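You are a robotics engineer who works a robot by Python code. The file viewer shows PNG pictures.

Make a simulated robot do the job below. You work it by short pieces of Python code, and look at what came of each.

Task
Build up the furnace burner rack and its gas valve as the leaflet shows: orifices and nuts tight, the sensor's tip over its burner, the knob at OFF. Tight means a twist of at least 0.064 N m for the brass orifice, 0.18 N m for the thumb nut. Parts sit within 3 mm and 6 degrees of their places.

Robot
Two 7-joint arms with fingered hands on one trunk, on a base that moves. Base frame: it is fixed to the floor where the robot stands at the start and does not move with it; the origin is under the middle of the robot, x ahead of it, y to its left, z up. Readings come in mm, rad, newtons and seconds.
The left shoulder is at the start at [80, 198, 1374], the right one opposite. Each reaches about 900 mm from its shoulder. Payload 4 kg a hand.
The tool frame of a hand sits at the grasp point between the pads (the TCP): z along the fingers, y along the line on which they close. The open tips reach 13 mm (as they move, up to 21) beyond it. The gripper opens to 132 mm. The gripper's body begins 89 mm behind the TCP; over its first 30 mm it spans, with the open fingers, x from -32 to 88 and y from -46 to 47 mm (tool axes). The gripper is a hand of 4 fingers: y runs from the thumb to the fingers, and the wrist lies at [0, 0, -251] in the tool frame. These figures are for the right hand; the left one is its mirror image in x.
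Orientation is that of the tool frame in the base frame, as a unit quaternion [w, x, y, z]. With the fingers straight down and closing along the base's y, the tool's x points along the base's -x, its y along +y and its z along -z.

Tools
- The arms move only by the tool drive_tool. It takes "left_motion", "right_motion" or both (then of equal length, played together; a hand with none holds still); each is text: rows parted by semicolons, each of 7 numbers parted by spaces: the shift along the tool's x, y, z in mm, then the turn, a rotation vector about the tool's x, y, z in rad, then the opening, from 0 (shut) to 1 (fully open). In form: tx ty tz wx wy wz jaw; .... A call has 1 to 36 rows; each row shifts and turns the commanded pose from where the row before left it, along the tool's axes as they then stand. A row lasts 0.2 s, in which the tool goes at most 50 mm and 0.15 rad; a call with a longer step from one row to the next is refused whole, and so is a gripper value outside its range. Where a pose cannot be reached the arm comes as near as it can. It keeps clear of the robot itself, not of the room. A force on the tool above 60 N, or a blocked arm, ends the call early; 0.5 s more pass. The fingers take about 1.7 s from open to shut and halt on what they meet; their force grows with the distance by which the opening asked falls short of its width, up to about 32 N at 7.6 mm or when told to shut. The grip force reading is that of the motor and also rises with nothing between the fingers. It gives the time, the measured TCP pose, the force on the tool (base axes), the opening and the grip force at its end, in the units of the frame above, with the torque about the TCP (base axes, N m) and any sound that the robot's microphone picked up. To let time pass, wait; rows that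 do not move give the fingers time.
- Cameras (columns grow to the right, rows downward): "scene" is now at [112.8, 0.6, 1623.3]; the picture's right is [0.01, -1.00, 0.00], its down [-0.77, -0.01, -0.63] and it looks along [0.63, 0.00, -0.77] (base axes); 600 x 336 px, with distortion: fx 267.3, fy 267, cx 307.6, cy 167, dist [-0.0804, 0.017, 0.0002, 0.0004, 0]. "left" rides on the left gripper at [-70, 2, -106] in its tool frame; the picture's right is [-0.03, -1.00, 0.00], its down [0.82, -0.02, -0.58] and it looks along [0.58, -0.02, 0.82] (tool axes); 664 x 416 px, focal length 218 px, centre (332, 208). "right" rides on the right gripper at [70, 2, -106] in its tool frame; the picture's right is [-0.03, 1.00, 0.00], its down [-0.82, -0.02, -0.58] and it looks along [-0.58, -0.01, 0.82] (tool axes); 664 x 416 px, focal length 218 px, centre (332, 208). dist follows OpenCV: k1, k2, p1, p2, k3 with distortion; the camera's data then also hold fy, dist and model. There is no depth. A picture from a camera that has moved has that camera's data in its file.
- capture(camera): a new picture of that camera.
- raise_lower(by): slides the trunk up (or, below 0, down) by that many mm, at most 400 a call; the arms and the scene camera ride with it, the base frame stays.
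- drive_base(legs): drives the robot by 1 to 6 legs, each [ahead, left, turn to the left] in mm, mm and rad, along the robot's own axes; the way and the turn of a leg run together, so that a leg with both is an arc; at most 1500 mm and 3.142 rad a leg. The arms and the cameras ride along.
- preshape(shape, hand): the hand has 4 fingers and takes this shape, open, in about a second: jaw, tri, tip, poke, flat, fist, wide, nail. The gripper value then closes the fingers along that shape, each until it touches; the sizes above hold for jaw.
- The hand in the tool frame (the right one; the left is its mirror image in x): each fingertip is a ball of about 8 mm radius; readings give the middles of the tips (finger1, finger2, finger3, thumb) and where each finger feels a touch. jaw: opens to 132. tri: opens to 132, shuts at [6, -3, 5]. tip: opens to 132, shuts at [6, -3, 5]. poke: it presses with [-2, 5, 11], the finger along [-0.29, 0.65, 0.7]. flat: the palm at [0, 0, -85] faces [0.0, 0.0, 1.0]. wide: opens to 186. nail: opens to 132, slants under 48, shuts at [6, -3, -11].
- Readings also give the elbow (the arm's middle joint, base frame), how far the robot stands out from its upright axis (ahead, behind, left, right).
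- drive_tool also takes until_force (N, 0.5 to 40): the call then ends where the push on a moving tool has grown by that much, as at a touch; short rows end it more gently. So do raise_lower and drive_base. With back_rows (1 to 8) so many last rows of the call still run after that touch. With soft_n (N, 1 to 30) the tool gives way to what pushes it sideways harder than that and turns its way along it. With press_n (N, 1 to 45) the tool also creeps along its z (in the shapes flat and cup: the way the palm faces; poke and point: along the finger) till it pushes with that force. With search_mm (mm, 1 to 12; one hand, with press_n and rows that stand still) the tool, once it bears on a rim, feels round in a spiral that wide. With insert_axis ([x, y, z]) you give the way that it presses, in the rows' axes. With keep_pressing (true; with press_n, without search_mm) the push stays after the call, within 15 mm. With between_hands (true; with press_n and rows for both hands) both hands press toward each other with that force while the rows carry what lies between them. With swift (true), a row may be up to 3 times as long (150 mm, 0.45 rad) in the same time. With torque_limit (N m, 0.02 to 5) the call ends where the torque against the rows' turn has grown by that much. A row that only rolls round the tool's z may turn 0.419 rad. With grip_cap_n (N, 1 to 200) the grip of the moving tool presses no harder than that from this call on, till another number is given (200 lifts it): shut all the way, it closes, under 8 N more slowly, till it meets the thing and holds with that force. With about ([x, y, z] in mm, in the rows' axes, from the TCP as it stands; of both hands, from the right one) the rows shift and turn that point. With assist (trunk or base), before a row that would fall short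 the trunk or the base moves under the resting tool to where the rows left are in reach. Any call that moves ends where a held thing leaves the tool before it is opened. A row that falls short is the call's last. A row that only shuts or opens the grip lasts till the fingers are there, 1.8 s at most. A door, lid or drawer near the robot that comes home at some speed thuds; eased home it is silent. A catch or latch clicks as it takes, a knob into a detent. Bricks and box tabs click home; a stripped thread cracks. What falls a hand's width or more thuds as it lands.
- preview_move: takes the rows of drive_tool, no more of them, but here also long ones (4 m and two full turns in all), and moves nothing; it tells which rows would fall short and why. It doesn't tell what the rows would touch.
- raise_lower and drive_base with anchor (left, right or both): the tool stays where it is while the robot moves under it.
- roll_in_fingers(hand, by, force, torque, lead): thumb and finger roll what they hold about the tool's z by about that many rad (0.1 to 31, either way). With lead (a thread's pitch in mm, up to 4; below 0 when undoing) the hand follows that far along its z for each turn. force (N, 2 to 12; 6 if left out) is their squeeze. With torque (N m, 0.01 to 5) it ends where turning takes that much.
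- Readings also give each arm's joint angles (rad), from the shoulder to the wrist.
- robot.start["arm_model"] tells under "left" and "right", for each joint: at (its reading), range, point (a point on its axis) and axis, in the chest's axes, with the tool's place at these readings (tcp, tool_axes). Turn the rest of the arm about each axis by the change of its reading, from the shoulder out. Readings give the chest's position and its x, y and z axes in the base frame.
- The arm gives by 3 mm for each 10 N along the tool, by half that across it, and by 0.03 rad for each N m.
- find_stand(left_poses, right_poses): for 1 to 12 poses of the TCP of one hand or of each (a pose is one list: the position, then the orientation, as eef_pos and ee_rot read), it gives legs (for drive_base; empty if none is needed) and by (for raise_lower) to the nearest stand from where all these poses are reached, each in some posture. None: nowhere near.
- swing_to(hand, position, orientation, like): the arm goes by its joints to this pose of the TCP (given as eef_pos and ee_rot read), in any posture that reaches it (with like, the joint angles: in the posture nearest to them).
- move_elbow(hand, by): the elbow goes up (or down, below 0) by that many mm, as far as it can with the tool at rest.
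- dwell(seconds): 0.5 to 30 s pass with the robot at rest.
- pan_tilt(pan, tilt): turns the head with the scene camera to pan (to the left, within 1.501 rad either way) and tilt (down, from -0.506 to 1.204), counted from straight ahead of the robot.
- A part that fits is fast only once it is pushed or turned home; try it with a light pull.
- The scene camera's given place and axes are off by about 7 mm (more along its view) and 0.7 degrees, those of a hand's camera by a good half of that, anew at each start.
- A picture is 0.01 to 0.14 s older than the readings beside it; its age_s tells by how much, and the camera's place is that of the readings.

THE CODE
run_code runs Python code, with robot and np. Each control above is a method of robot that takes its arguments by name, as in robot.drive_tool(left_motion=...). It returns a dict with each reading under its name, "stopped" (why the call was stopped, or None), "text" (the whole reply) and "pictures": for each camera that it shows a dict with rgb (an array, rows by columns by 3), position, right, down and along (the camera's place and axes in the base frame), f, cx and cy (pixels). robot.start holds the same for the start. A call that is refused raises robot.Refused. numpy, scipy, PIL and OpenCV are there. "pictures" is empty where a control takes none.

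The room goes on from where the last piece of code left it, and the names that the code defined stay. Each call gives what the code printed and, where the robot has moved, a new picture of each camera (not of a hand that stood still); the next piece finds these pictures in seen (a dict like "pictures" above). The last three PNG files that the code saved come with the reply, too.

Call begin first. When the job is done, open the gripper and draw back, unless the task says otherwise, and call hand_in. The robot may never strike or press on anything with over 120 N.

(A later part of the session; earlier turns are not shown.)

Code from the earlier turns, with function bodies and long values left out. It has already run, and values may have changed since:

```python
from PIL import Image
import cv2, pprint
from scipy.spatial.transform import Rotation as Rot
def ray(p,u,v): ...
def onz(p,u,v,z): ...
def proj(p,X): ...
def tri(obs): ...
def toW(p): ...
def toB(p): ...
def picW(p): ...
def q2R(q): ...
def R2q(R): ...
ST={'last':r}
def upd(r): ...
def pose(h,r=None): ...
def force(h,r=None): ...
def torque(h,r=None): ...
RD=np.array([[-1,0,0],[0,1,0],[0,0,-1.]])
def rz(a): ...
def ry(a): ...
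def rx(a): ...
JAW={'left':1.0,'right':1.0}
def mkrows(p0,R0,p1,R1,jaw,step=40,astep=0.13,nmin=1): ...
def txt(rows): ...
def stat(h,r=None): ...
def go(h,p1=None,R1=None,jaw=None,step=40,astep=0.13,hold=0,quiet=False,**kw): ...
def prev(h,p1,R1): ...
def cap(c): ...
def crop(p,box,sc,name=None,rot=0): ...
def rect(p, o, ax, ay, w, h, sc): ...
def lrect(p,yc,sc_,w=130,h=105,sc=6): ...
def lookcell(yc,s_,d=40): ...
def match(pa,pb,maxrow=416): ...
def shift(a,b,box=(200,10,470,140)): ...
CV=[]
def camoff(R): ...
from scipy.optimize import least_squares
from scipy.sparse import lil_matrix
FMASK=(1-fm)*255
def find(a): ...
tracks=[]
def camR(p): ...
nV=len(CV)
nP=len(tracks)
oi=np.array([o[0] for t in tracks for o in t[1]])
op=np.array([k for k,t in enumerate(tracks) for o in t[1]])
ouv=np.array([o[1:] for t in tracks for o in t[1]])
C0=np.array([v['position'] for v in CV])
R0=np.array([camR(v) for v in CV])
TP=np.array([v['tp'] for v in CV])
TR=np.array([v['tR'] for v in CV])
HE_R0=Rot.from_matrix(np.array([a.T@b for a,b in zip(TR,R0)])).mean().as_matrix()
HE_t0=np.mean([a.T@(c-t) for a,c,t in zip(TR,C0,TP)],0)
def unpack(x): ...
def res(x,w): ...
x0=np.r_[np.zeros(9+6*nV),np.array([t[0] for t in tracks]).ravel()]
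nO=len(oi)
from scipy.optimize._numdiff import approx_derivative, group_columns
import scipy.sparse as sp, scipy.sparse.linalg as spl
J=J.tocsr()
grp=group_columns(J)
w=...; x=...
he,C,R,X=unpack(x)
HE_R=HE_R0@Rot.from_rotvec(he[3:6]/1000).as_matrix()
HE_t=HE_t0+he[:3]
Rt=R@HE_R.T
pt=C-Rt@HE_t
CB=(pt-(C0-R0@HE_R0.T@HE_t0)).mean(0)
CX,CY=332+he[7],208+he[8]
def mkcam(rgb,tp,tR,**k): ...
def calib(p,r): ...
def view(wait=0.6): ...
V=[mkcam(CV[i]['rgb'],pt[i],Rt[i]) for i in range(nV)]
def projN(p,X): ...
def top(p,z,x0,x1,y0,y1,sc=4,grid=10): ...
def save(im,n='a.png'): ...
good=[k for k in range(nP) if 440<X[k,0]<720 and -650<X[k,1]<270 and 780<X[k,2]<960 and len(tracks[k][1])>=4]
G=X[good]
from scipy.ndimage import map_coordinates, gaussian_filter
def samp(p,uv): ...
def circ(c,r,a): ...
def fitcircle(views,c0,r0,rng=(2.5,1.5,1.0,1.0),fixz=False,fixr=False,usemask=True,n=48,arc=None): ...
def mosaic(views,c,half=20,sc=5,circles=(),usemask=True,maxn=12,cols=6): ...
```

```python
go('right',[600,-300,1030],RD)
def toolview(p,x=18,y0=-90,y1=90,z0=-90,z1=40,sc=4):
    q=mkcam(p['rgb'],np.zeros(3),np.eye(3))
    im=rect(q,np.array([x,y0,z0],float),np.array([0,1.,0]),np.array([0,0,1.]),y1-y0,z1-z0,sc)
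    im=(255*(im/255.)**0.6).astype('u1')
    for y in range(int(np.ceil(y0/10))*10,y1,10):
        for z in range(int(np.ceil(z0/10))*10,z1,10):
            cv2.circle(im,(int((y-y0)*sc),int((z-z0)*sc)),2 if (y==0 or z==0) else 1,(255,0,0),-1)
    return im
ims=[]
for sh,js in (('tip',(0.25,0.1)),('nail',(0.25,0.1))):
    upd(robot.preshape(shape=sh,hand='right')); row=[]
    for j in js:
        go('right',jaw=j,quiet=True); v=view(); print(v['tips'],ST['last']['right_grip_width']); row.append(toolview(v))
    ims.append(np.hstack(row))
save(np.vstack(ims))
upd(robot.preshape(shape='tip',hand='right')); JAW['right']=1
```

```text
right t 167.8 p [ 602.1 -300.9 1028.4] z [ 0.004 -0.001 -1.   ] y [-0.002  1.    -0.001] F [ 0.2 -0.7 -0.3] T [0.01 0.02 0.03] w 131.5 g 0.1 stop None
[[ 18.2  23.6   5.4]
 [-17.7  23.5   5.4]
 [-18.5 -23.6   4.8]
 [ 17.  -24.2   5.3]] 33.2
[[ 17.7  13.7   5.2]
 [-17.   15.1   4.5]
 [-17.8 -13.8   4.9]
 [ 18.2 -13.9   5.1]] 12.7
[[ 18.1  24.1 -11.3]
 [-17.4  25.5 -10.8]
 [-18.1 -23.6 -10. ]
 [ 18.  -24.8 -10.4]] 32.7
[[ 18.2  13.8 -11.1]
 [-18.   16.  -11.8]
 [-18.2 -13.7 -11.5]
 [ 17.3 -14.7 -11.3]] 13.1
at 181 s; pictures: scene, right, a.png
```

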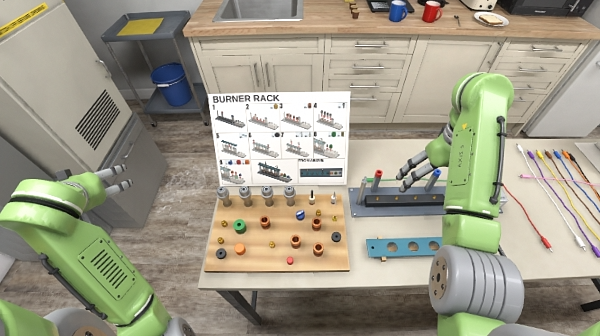

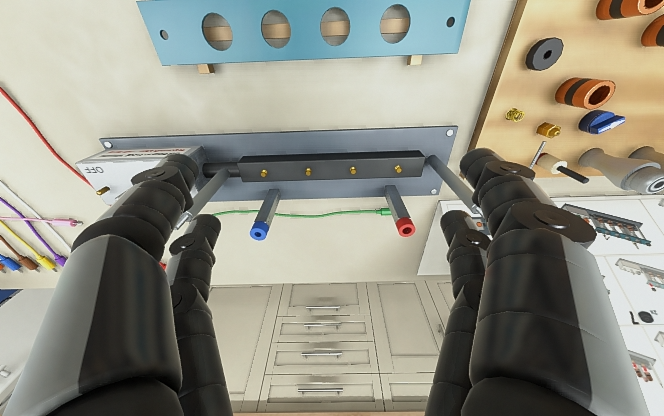

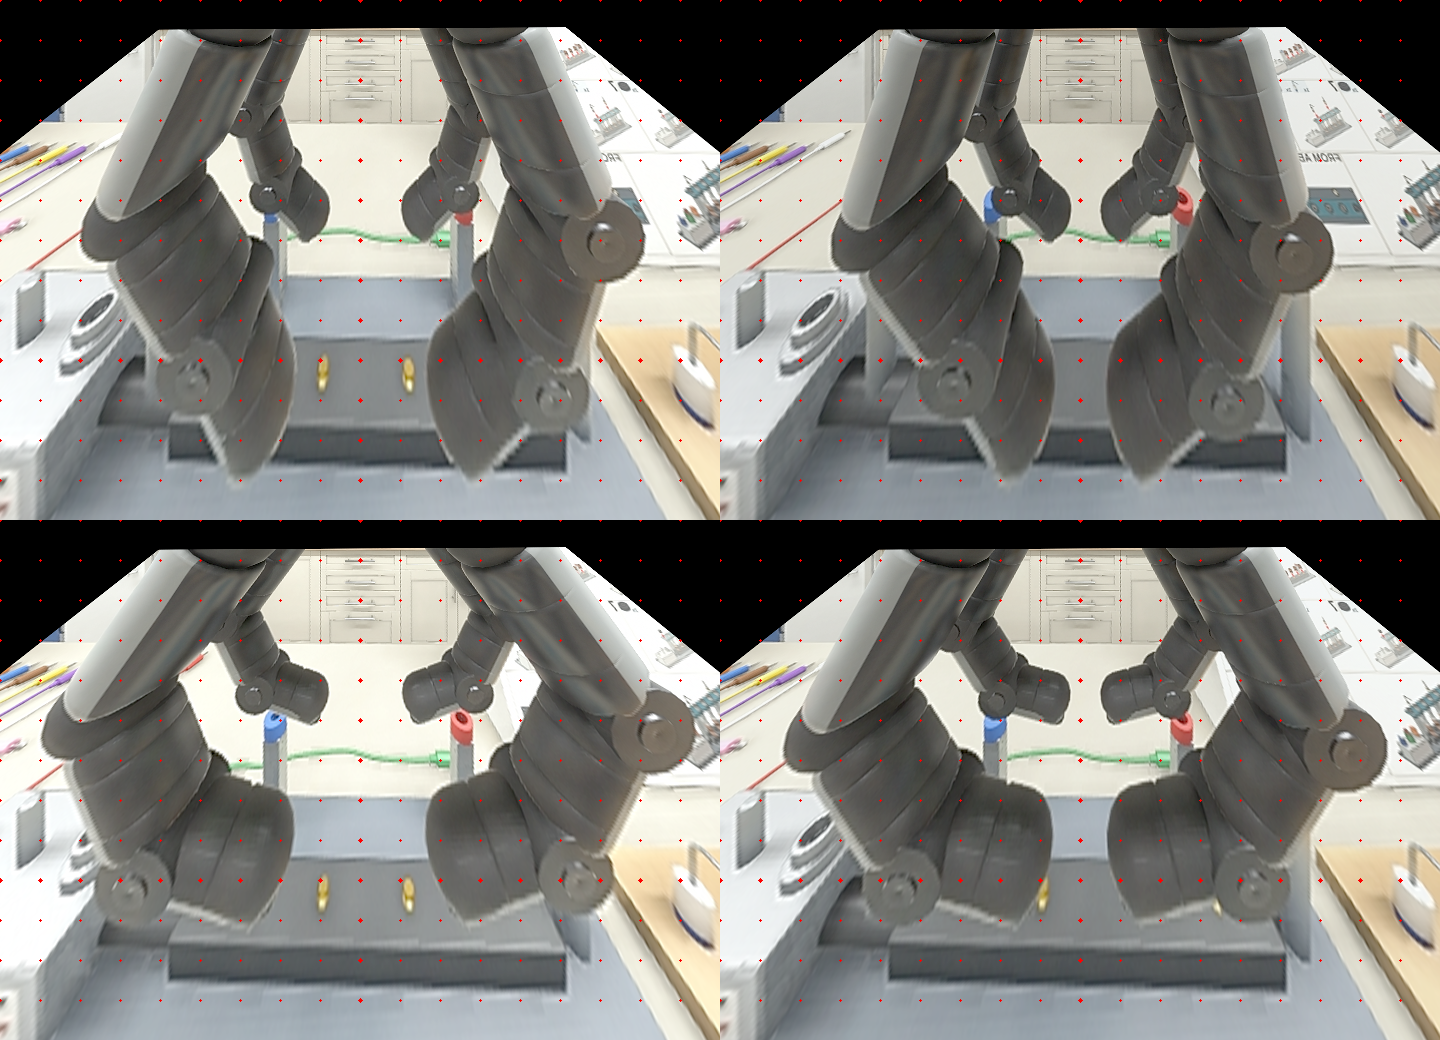

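```python
go('right',[600,-150,1030],RD,quiet=True)
TV=[]
for p_,a in [([600,-60,950],0),([640,-60,950],0),([630,10,955],0),([560,10,940],0),([550,100,940],0),([620,100,960],0),([610,180,960],0),([550,180,940],0),([540,200,940],40),([530,170,940],90),([540,60,940],90),([580,-60,950],90)]:
    go('right',p_,rz(a)@RD,quiet=True); v=view(); TV.append(v); print(v['tp'].round(1),v['dt'].round(1))
ZT=835
save(np.hstack([top(TV[4],ZT,450,720,-110,290,3)]),'a.png')
save(np.vstack([np.hstack([TV[3*i+j]['rgb'][:250,100:564] for j in range(3)]) for i in range(4)]),'b.png')
```

```text
[599.4 -60.  950.7] [-0.2 -1.7  0.3]
[641.4 -61.9 949.8] [-0.1 -0.8  0.7]
[630.2  11.1 956.9] [-1.6 -0.3 -0.1]
[557.8   8.8 940.3] [ 0.2 -1.3 -0.1]
[551.5  98.3 936.4] [-0.1 -1.7  0.4]
[620.1 100.5 961.7] [-2.  -1.3 -0.5]
[609.8 177.8 961.5] [ 0.  -0.5 -0.4]
[549.3 179.9 940.5] [-0.1 -1.8  0.8]
[539.8 200.1 938.5] [0.8 0.4 0.2]
[529.7 171.  941. ] [-0.2  1.2 -1. ]
[538.9  60.7 938.3] [ 1.3  1.1 -0.1]
[583.  -58.8 949.9] [-0.  -1.4 -0. ]
at 205 s; pictures: scene, right, a.png, b.png
```

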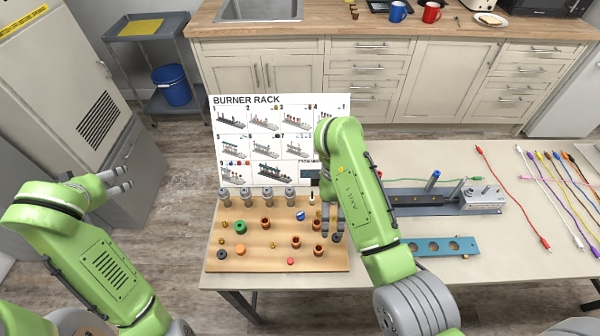

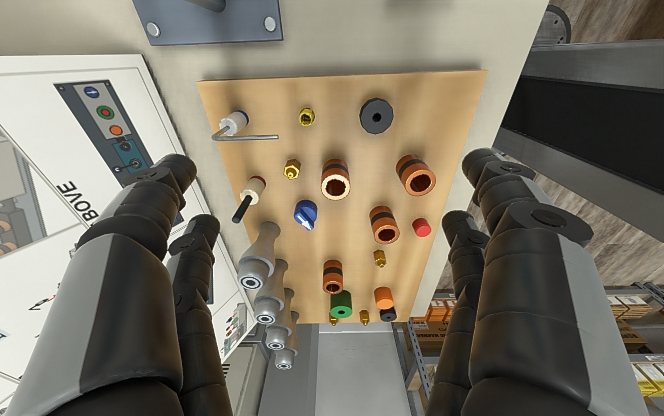

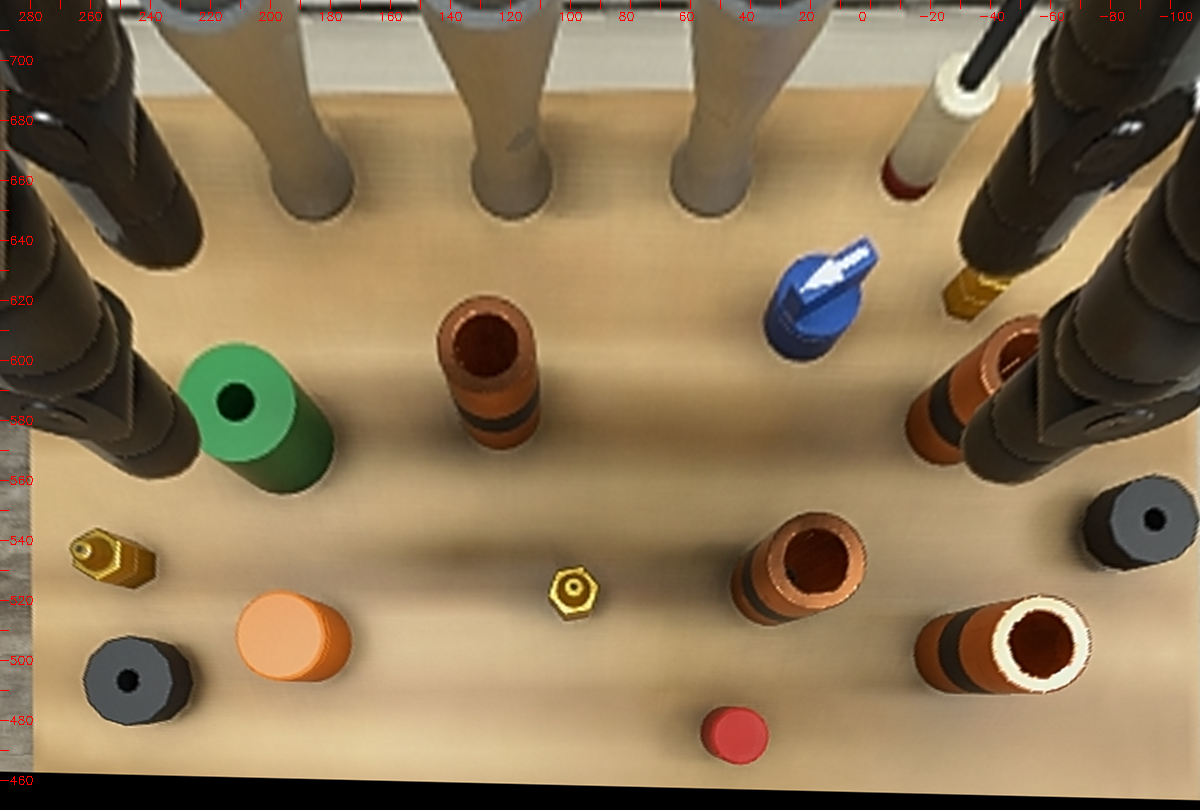

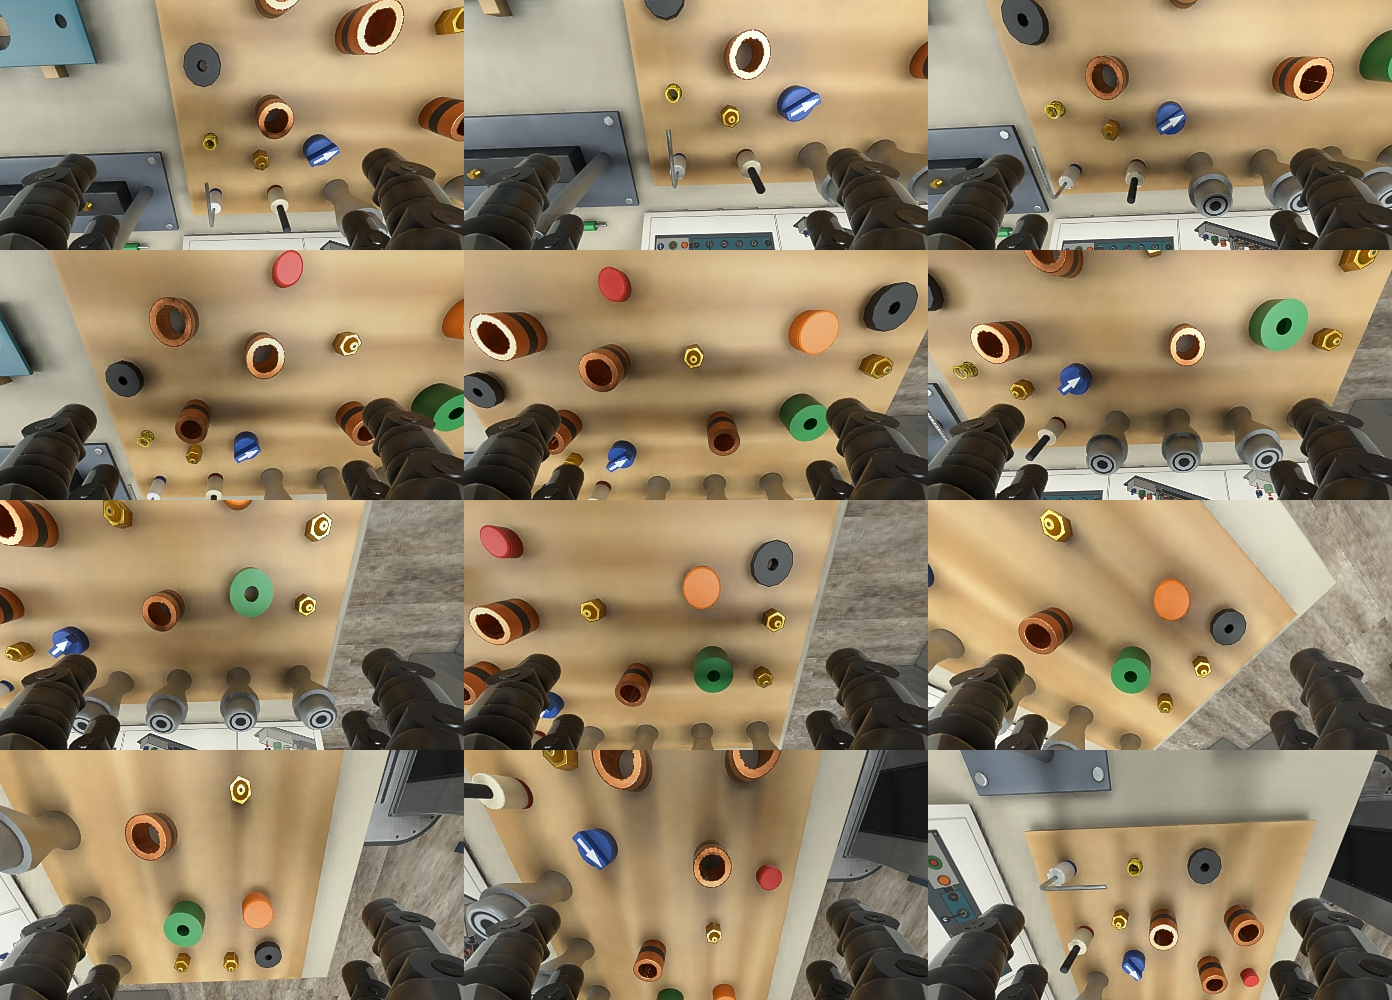

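```python
AV=TV+V
def zscan(views,c,r,zs):
    best=[]
    for z in zs:
        x,e,n=fitcircle(views,[c[0],c[1],z],r,rng=(3,2,1.2,1)); best.append((e,x,n))
    best.sort(key=lambda b:b[0]); return best[0]
FIT={}
for n,c,r,zs in [('S1',(583,122),13,(867,871)),('S2',(524,31),13,(867,871)),('S3',(502,-31),13,(867,871)),('S4',(578,-27),13,(867,871)),('S2i',(524,31),8.5,(867,871)),('S4i',(578,-27),8.5,(867,871)),
  ('coil',(572,193),17,(858,862)),('coili',(572,193),5,(858,862)),('orange',(507,185),13,(854,858)),('red',(475,45),9,(848,852)),('N1',(493,237),14,(846,)),('N1i',(493,237),3.3,(846,)),('N2',(543,-79),14,(846,)),('N2i',(543,-79),3.3,(846,)),
  ('B1',(660,51),4.5,(902,906,910,914)),('B2',(660,117),4.5,(902,906,910,914)),('B3',(660,184),4.5,(902,906,910,914)),('B4',(660,250),4.5,(902,906,910,914))]:
    e,x,k=zscan(AV,c,r,zs); FIT[n]=x; print(n,x.round(1),e,k)
save(np.vstack([mosaic(AV,FIT[n][:3],22,5,[FIT[n]],maxn=6) for n in ('S2','coil','orange','red','N2','B2')]))
```

```text
S1 [584.1 123.8 870.   13.3] 0.33 17
S2 [524.5  31.1 870.9  11.2] 0.38 15
S3 [502.7 -30.  870.9  11.2] 0.4 16
S4 [578.6 -26.8 870.9  11. ] 0.31 23
S2i [525.6  33.7 870.5   8.9] 0.31 15
S4i [579.1 -24.3 870.7   8.9] 0.27 23
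coil [572.5 196.7 862.   17. ] 0.3 15
coili [572.5 196.6 862.3   5.4] 0.3 16
orange [506.8 186.4 856.1  13.3] 0.29 14
red [476.7  48.1 849.5   8.7] 0.28 14
N1 [492.8 237.4 848.8  13.6] 0.31 12
N1i [492.9 237.  849.2   3.4] 0.23 12
N2 [543.8 -79.2 847.8  14.4] 0.39 22
N2i [543.8 -79.1 850.    3.5] 0.27 22
B1 [659.7  52.2 914.2   5.7] 0.35 16
B2 [660.5 118.3 913.7   4.7] 0.36 16
B3 [660.2 186.  912.5   4.3] 0.29 16
B4 [659.4 252.2 912.4   4.4] 0.27 12
at 205 s; pictures: a.png
```

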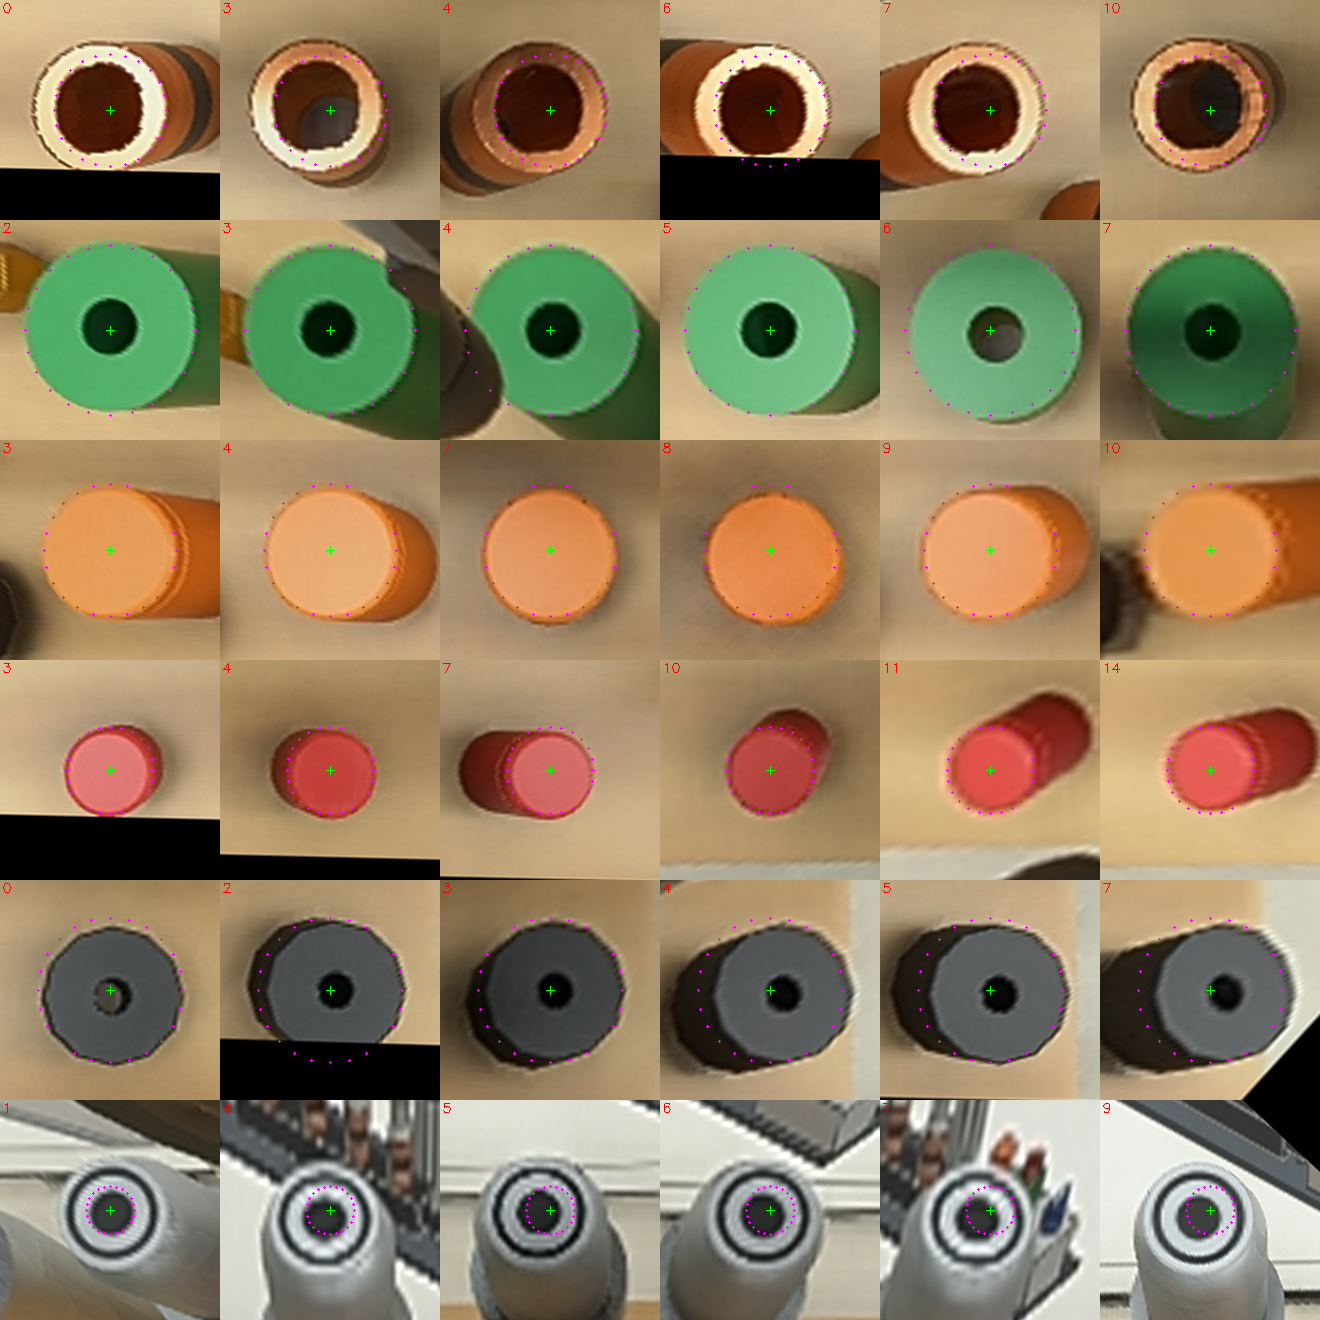

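```python
for n,c,r in [('S1',(584.1,124.5,871),8.9),('S2',(525.6,33.7,871),8.9),('S3',(503.5,-27.5,871),8.9),('S4',(579.1,-24.3,871),8.9),('B1',(659.5,53.5,913.5),4.5),('B2',(659.8,119.6,913.5),4.5),('B3',(659.8,186,913.5),4.5),('B4',(659.4,252.2,913.5),4.5)]:
    x,e,k=fitcircle(AV,c,r); FIT[n]=x; print(n,x.round(1),e,k)
OR={'O1':(520,97.5),'O2':(531,244),'O3':(584,245),'O4':(620.5,-31.5)}
save(np.vstack([mosaic(AV,[*OR[n],849],14,8,maxn=6) for n in OR]))
```

```text
S1 [584.  123.9 870.    8.9] 0.3 17
S2 [525.7  33.7 870.5   8.9] 0.29 15
S3 [503.5 -27.3 870.6   8.9] 0.29 16
S4 [579.1 -24.3 870.7   8.9] 0.29 23
B1 [659.6  53.2 913.6   5.7] 0.35 16
B2 [661.1 120.2 912.3   4.4] 0.3 16
B3 [660.2 186.1 912.4   4.3] 0.3 16
B4 [659.3 252.4 912.3   4.3] 0.29 12
at 205 s; pictures: a.png
```

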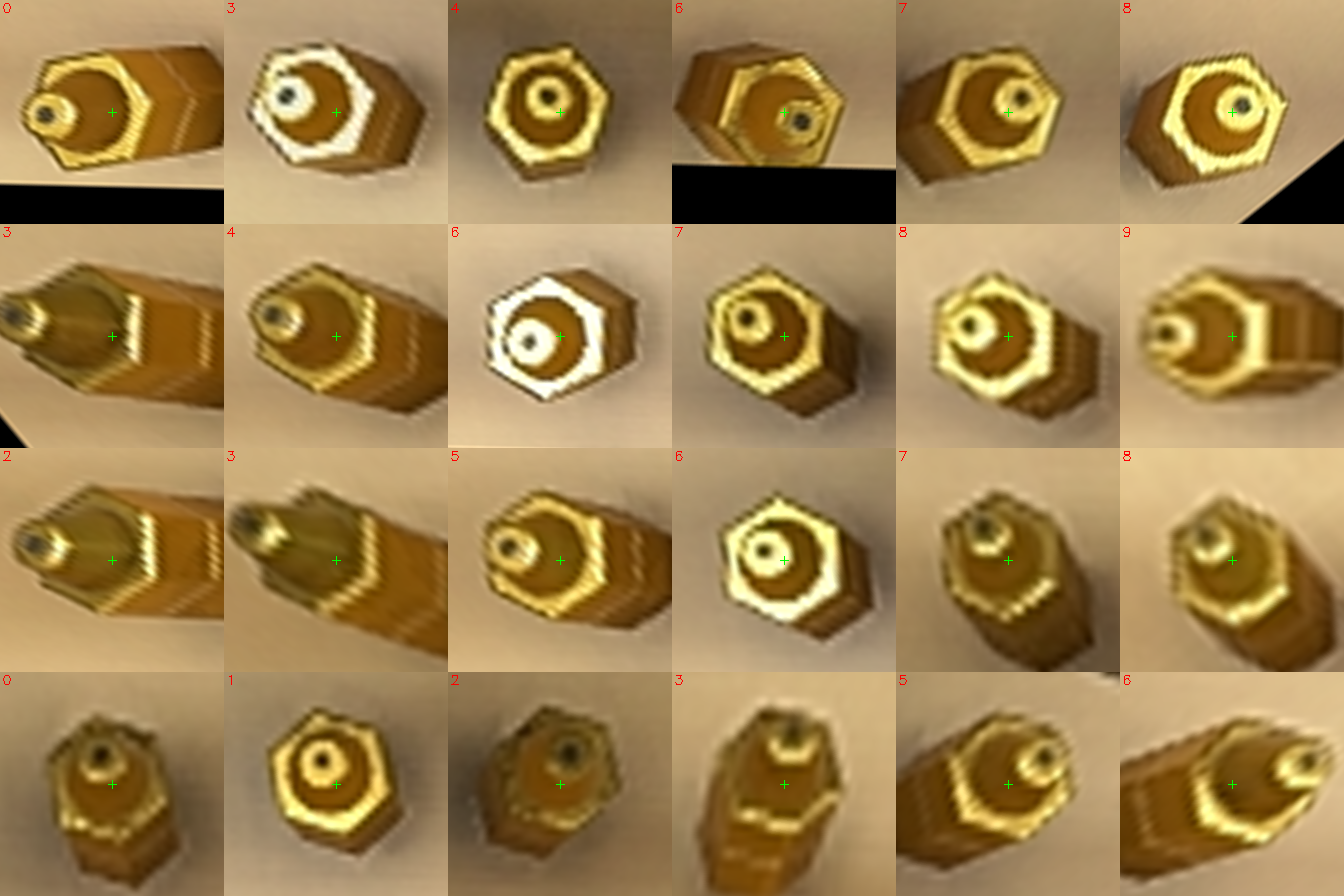

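```python
def spot(views,c,half=3.5,dark=True,it=3,sig=0.7,usemask=True,fixz=False,ch=None):
    c=np.array(c,float)
    for k in range(it):
        obs=[]
        for p in views:
            d=(c-p['position'])@p['along']
            if d<40 or np.linalg.norm(c-p['position'])>270: continue
            u,v=proj(p,c)
            if not(8<u<655 and 8<v<407) or (usemask and FMASK[int(v),int(u)]==0): continue
            sc=8; im=top(p,c[2],c[0]-half-4,c[0]+half+4,c[1]-half-4,c[1]+half+4,sc,0).astype('f'); g=im[...,0] if ch is None else im@np.array(ch)
            L=gaussian_filter(g,sig*sc)-gaussian_filter(g,sig*sc*2); L=L if dark else -L
            L=L[4*sc:-4*sc,4*sc:-4*sc]; i,j=np.unravel_index(L.argmin(),L.shape)
            if min(i,j)==0 or max(i,j)==L.shape[0]-1: continue
            obs.append((p,*proj(p,[c[0]+half-i/sc,c[1]+half-j/sc,c[2]])))
        if fixz:
            Q=np.array([onz(*o,c[2]) for o in obs]); c=np.median(Q,0); e=np.linalg.norm(Q-c,axis=1)
        else:
            for _ in range(3):
                c,e=tri(obs); th=max(1.0,2*np.median(e)); obs=[o for o,a in zip(obs,e) if a<=th]
        half=max(2.0,half*0.7)
    return c,round(float(np.median(e)),2),len(obs)
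for n,c in {'O1':(520.7,99),'O2':(531.8,245.7),'O3':(584.8,245.5),'O4':(621.3,-31)}.items():
    x,e,k=spot(AV,[*c,856],2.5); FIT[n]=x; print(n,x.round(1),e,k)
for n,r in(('S1',13),('S2',13),('S4',13),('coil',17),('orange',13.3),('red',8.7),('B2',13)):
    x,e,k=fitcircle(AV,[*FIT[n][:2],835],r,arc=(110,180),fixr=True); print(n,x.round(1),e,k)
def side(p,c,half=25,z0=825,z1=925,sc=6):
    d=np.array([c[0],c[1],0])-p['position']*[1,1,0]; d/=np.linalg.norm(d); ax=np.array([d[1],-d[0],0])
    im=rect(p,np.array([c[0],c[1],z1])-ax*half,ax,np.array([0,0,-1.]),2*half,z1-z0,sc).copy()
    for z in range(int(np.ceil(z0/5))*5,int(z1),5):
        v=int((z1-z)*sc); cv2.line(im,(0,v),(6,v),(255,0,0),1); cv2.line(im,(int(half*sc)-2,v),(int(half*sc)+2,v),(255,0,0),1)
        if z%10==0: cv2.putText(im,str(z),(7,v+4),0,0.4,(255,0,0),1)
    return im
save(np.hstack([side(TV[10],FIT['O2']),side(TV[11],FIT['S1']),side(TV[4],FIT['B2']),side(TV[3],(661,-12)),side(TV[3],(662,-76))]))
```

```text
O1 [520.3  99.3 857.1] 0.6 8
O2 [531.  245.3 857.2] 0.4 5
O3 [583.8 245.4 856.5] 0.5 5
O4 [621.4 -30.9 857. ] 0.3 16
S1 [583.7 123.8 834.1  13. ] 0.3 21
S2 [525.5  33.8 834.2  13. ] 0.29 16
S4 [579.  -24.3 834.3  13. ] 0.3 24
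coil [572.6 197.  833.9  17. ] 0.34 18
orange [506.3 186.9 834.5  13.3] 0.3 15
red [476.5  48.3 834.5   8.7] 0.2 14
B2 [660.7 120.1 834.2  13. ] 0.3 20
at 205 s; pictures: a.png
```

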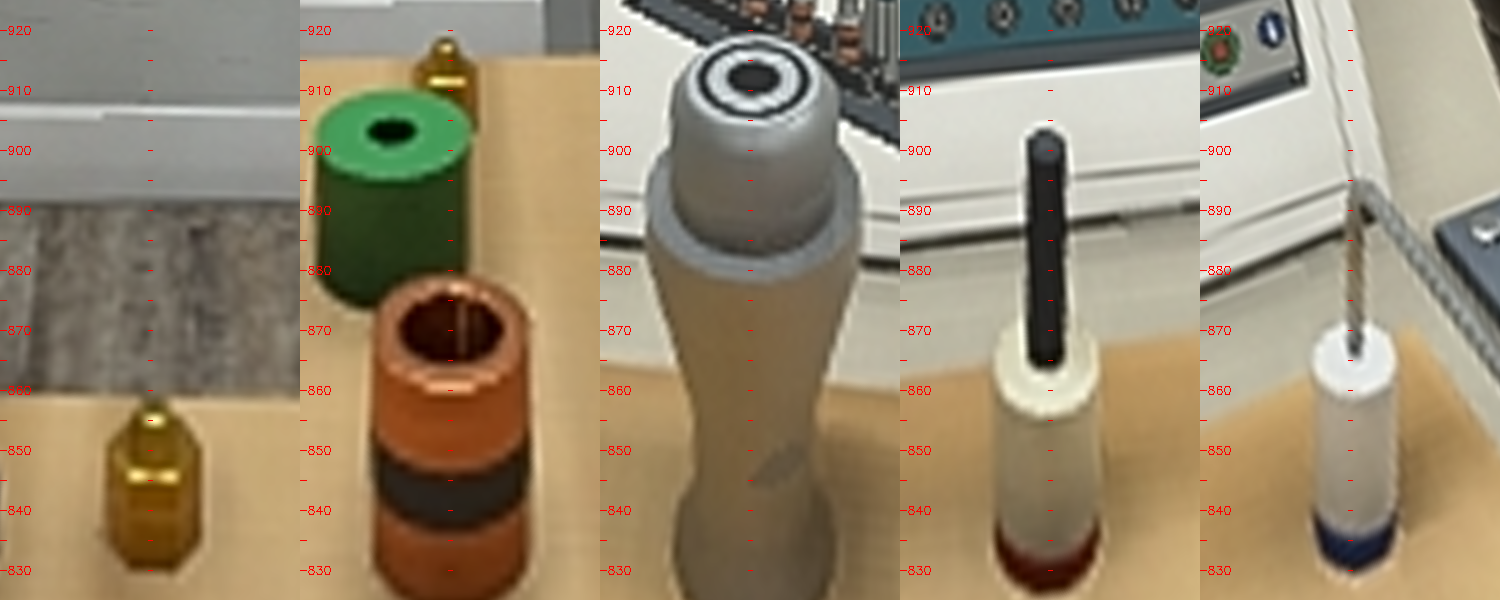

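```python
go('right',[600,-200,1030],rz(90)@RD,quiet=True)
r=upd(robot.drive_base(legs=[[0,90,0]])); stat('right'); print(toW([*r['robot x, y, heading'][:2],0]),r['robot x, y, heading'][2])
RV=[]
for p_,a in [([650,-230,995],90),([650,-330,995],90),([640,-350,995],135),([630,-260,995],175),([640,-330,995],45),([680,-370,990],0),([680,-290,990],0),([680,-210,990],0),([660,-250,995],-45),([660,-320,995],-90),([640,-250,995],-135)]:
    go('right',p_,rz(a)@RD,quiet=True); v=view(); RV.append(v); print(v['tp'].round(1),v['dt'].round(1),ST['last']['right_joint angles'])
RA=RV+V
for n,c,r in [('st1',(664,-211.7,858),3),('st2',(663.7,-266.7,858),3),('st3',(663.4,-321.7,858),3),('st4',(663,-376.7,858),3),('redS',(712,-211,922),9),('redSi',(712,-211,922),4.5),('blueS',(711,-377,922),9),('blueSi',(711,-377,922),3.5),('PL',(664,-161,950),7),('PR',(663,-427,950),7)]:
    x,e,k=fitcircle(RA,c,r); FIT[n]=x; print(n,x.round(1),e,k)
save(np.vstack([mosaic(RA,FIT[n][:3],14,8,[FIT[n]],maxn=6) for n in ('st1','st4','redS','blueS','PL','PR')]))
```

```text
right t 208.1 p [ 596.5  -83.3 1013.7] z [ 0.003 -0.006 -1.   ] y [-1.    -0.001 -0.003] F [-0.2  0.3 -0.2] T [-0.04 -0.02  0.  ] w 132.1 g 0.0 stop None
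[110.218  91.205   0.   ] 1.385
[ 654.1 -230.7  994.1] [1.5 0.4 0.8] [0.26, 0.073, 1.351, 0.555, 2.075, 2.606, -1.332]
[ 649.5 -329.7  994.1] [ 1.4 -1.1 -1. ] [0.45, 0.243, 1.227, 0.473, 2.138, 2.525, -1.457]
[ 638.5 -350.5  993.9] [ 0.4 -0.6 -2. ] [0.497, 0.244, 1.339, 0.297, 2.229, 2.407, -2.194]
[ 629.7 -260.8  995.8] [ 0.1  1.8 -0.5] [0.339, -0.016, 1.593, 0.332, 2.199, 2.45, -2.77]
[ 639.7 -330.1  993.8] [ 0.5  0.3 -0.4] [0.459, 0.197, 1.208, 0.569, 2.091, 2.587, -0.724]
[ 679.7 -369.2  989.5] [ 0.2 -1.4 -0.3] [0.489, 0.543, 0.747, 0.667, 2.11, 2.56, 0.047]
[ 680.7 -291.9  991. ] [ 0.3 -1.4 -1.3] [0.358, 0.361, 0.941, 0.696, 2.028, 2.658, 0.096]
[ 680.9 -209.   989.6] [ 1.4  0.6 -0.1] [0.202, 0.213, 1.11, 0.667, 2.044, 2.637, 0.278]
[ 660.6 -251.   994.1] [-0.3 -1.8 -0.6] [0.295, 0.152, 1.227, 0.613, 2.049, 2.635, 0.965]
[ 659.5 -320.2  993.7] [-0.9 -0.8 -0. ] [0.426, 0.298, 1.054, 0.627, 2.066, 2.621, 1.634]
[ 639.7 -249.9  995.5] [-1.7 -0.2 -0.8] [0.304, 0.042, 1.293, 0.684, 1.993, 2.695, 2.473]
st1 [ 665.2 -212.2  858.5    3. ] 0.28 23
st2 [ 663.3 -268.4  856.2    2.2] 0.43 22
st3 [ 664.8 -326.4  853.7    1. ] 0.34 16
st4 [ 665.3 -384.5  853.8    0.9] 0.35 15
redS [ 712.8 -211.4  923.3    9.9] 0.29 21
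redSi [ 712.9 -211.6  923.2    5.3] 0.26 21
blueS [ 709.8 -376.6  922.5    9.7] 0.45 13
blueSi [ 708.9 -376.7  924.3    5.2] 0.38 12
PL [ 664.2 -160.7  949.3    6.5] 0.44 24
PR [ 662.9 -427.   949.2    6.5] 0.31 10
at 235 s; pictures: scene, right, left, a.png
```

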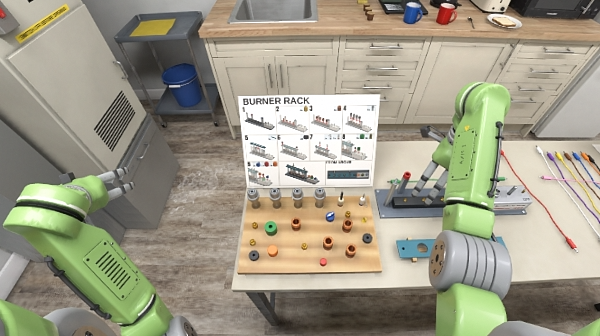

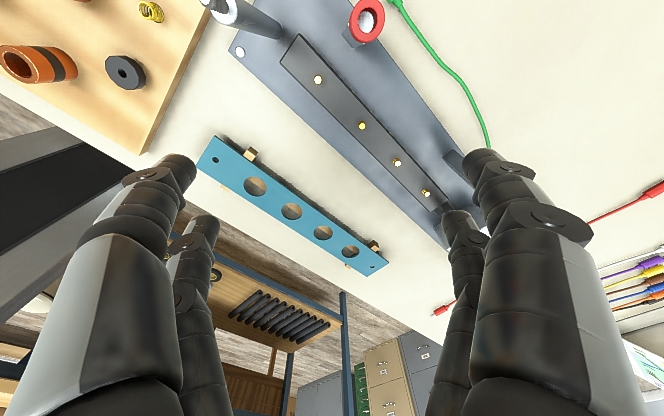

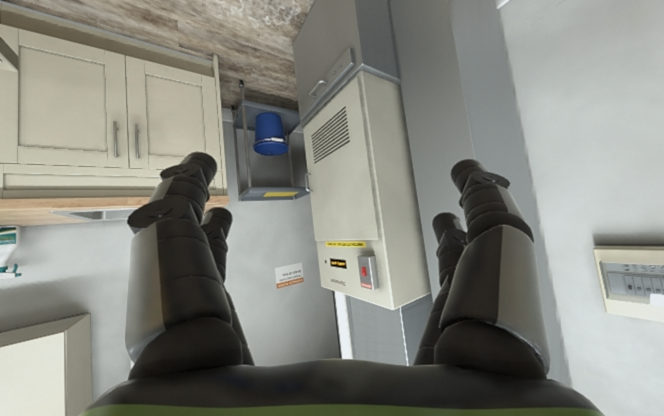

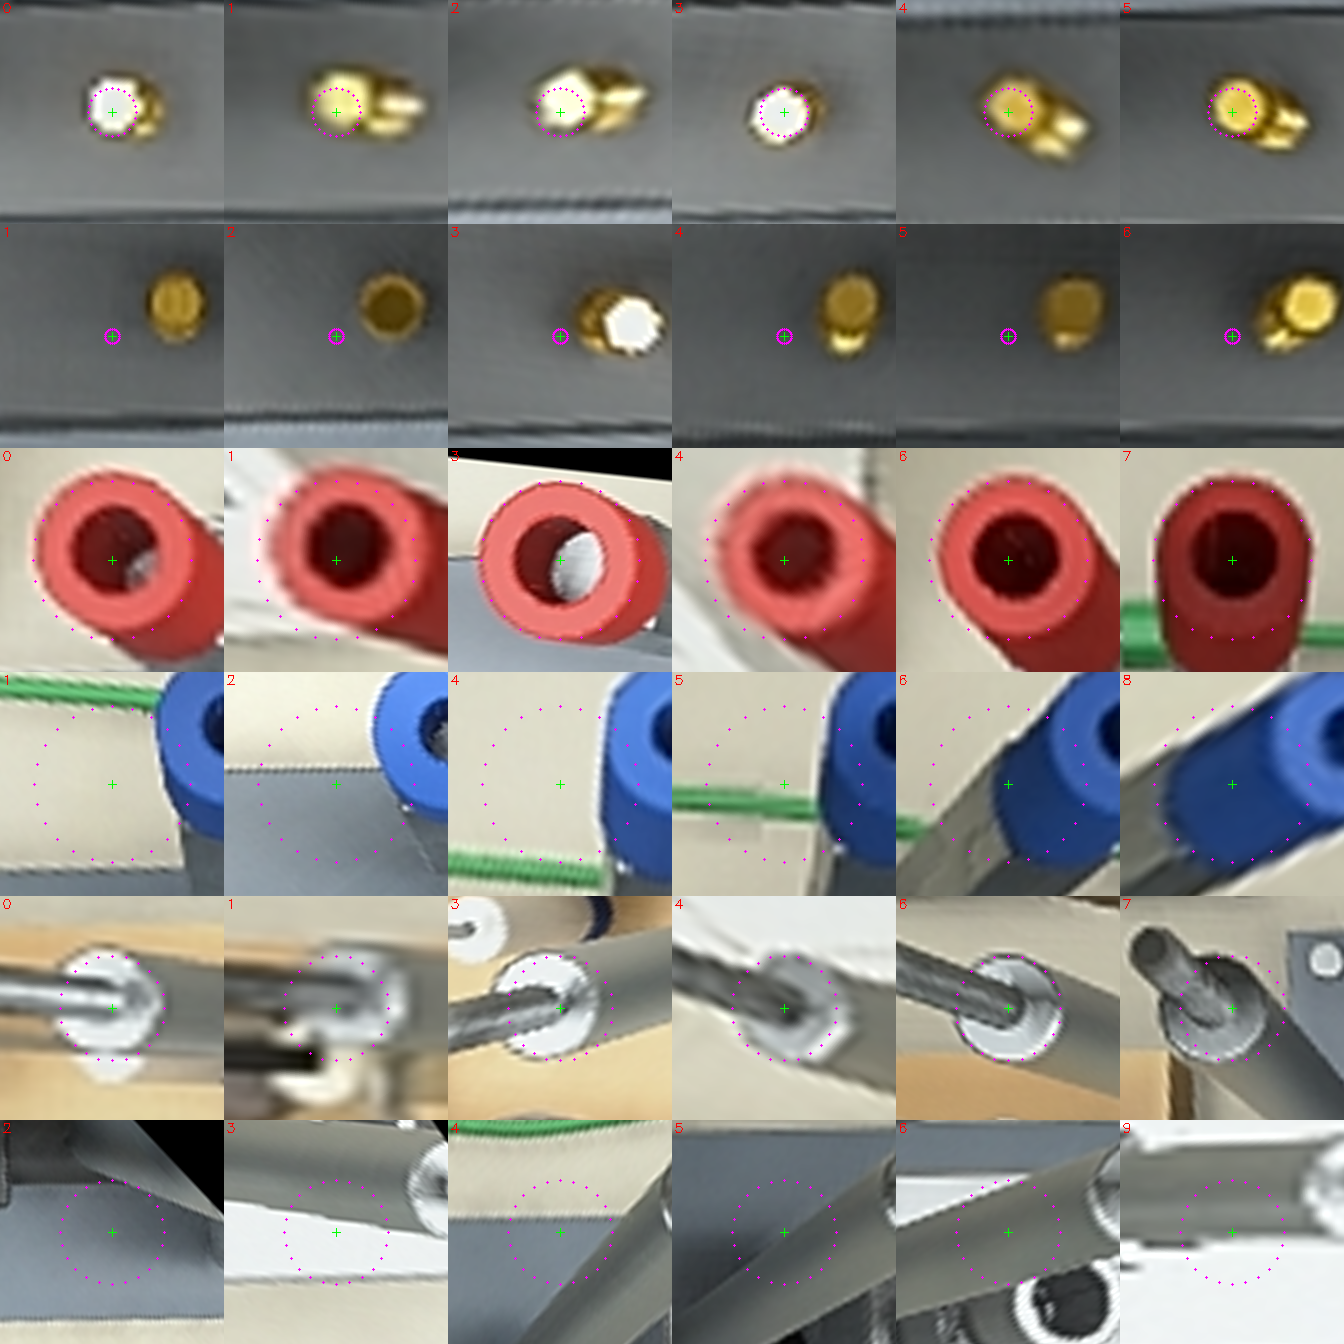

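```python
for n,c,r in [('st1',(665.5,-212.2,858.5),3.3),('st2',(666.5,-272.2,858.5),3.3),('st3',(667.3,-332.2,858.5),3.3),('st4',(668.3,-392.2,858.5),3.3),('redSi',(713,-211.5,923),5.3),('blueSi',(716,-391.5,923),4),('blueS',(716,-391.5,923),9.9),('PL',(664.5,-159.5,950),7),('PR',(669,-445,950),7),('PLt',(664.5,-159.5,964),3),('PRt',(669,-445,964),3)]:
    x,e,k=fitcircle(RA,c,r,rng=(2,1.2,1)); FIT[n]=x; print(n,x.round(1),e,k, fitcircle(RV,x[:3],x[3],rng=(1.5,1))[0].round(1), fitcircle(V,x[:3],x[3],rng=(1.5,1))[0].round(1))
save(np.vstack([mosaic(RA,FIT[n][:3],14,8,[FIT[n]],maxn=6) for n in ('st2','st4','blueS','PLt','PR','PRt')]))
save(np.hstack([side(RV[6],FIT['st1'],20,815,975,5),side(RV[0],FIT['st4'],20,815,975,5),side(RV[5],FIT['st2'],20,815,975,5),side(RV[3],FIT['st3'],20,815,975,5),side(RV[9],FIT['PR'],20,815,975,5),side(RV[1],FIT['PL'],20,815,975,5)]),'b.png')
```

```text
st1 [ 665.3 -212.2  858.4    3. ] 0.31 23 [ 666.1 -212.3  857.5    3.1] [ 665.  -212.   858.9    3. ]
st2 [ 666.3 -272.3  858.1    3. ] 0.31 22 [ 666.7 -272.4  858.     3. ] [ 665.7 -271.8  858.7    3.1]
st3 [ 667.2 -332.1  858.1    3.1] 0.3 18 [ 667.6 -332.3  857.8    3. ] [ 666.4 -331.3  859.1    3. ]
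st4 [ 668.  -392.2  858.     3.1] 0.37 17 [ 668.2 -392.4  857.7    3.2] [ 667.  -390.4  859.5    2.9]
redSi [ 712.9 -211.5  923.2    5.4] 0.26 21 [ 713.4 -211.8  922.9    5.4] [ 712.7 -211.4  923.4    5.4]
blueSi [ 715.9 -391.7  922.9    4. ] 0.26 12 [ 716.1 -391.8  922.7    4. ] [ 715.2 -391.6  923.2    3.9]
blueS [ 715.7 -391.6  923.    10. ] 0.28 12 [ 716.2 -391.9  922.4   10. ] [ 714.7 -390.5  923.9   10. ]
PL [ 664.3 -159.   949.3    6.7] 0.44 24 [ 664.6 -158.4  948.1    6.6] [ 663.8 -158.5  949.5    6.8]
PR [ 668.8 -446.4  948.4    7.1] 0.44 9 [ 668.9 -447.5  946.8    6.9] [ 668.7 -447.5  946.7    7.3]
PLt [ 664.9 -159.   964.     2.8] 0.41 22 [ 664.9 -158.6  963.8    2.9] [ 664.9 -158.5  964.5    2.6]
PRt [ 668.4 -444.8  963.9    2.7] 0.43 8 [ 668.4 -445.1  963.5    3. ] [ 668.3 -445.3  963.5    2.5]
at 235 s; pictures: a.png, b.png
```

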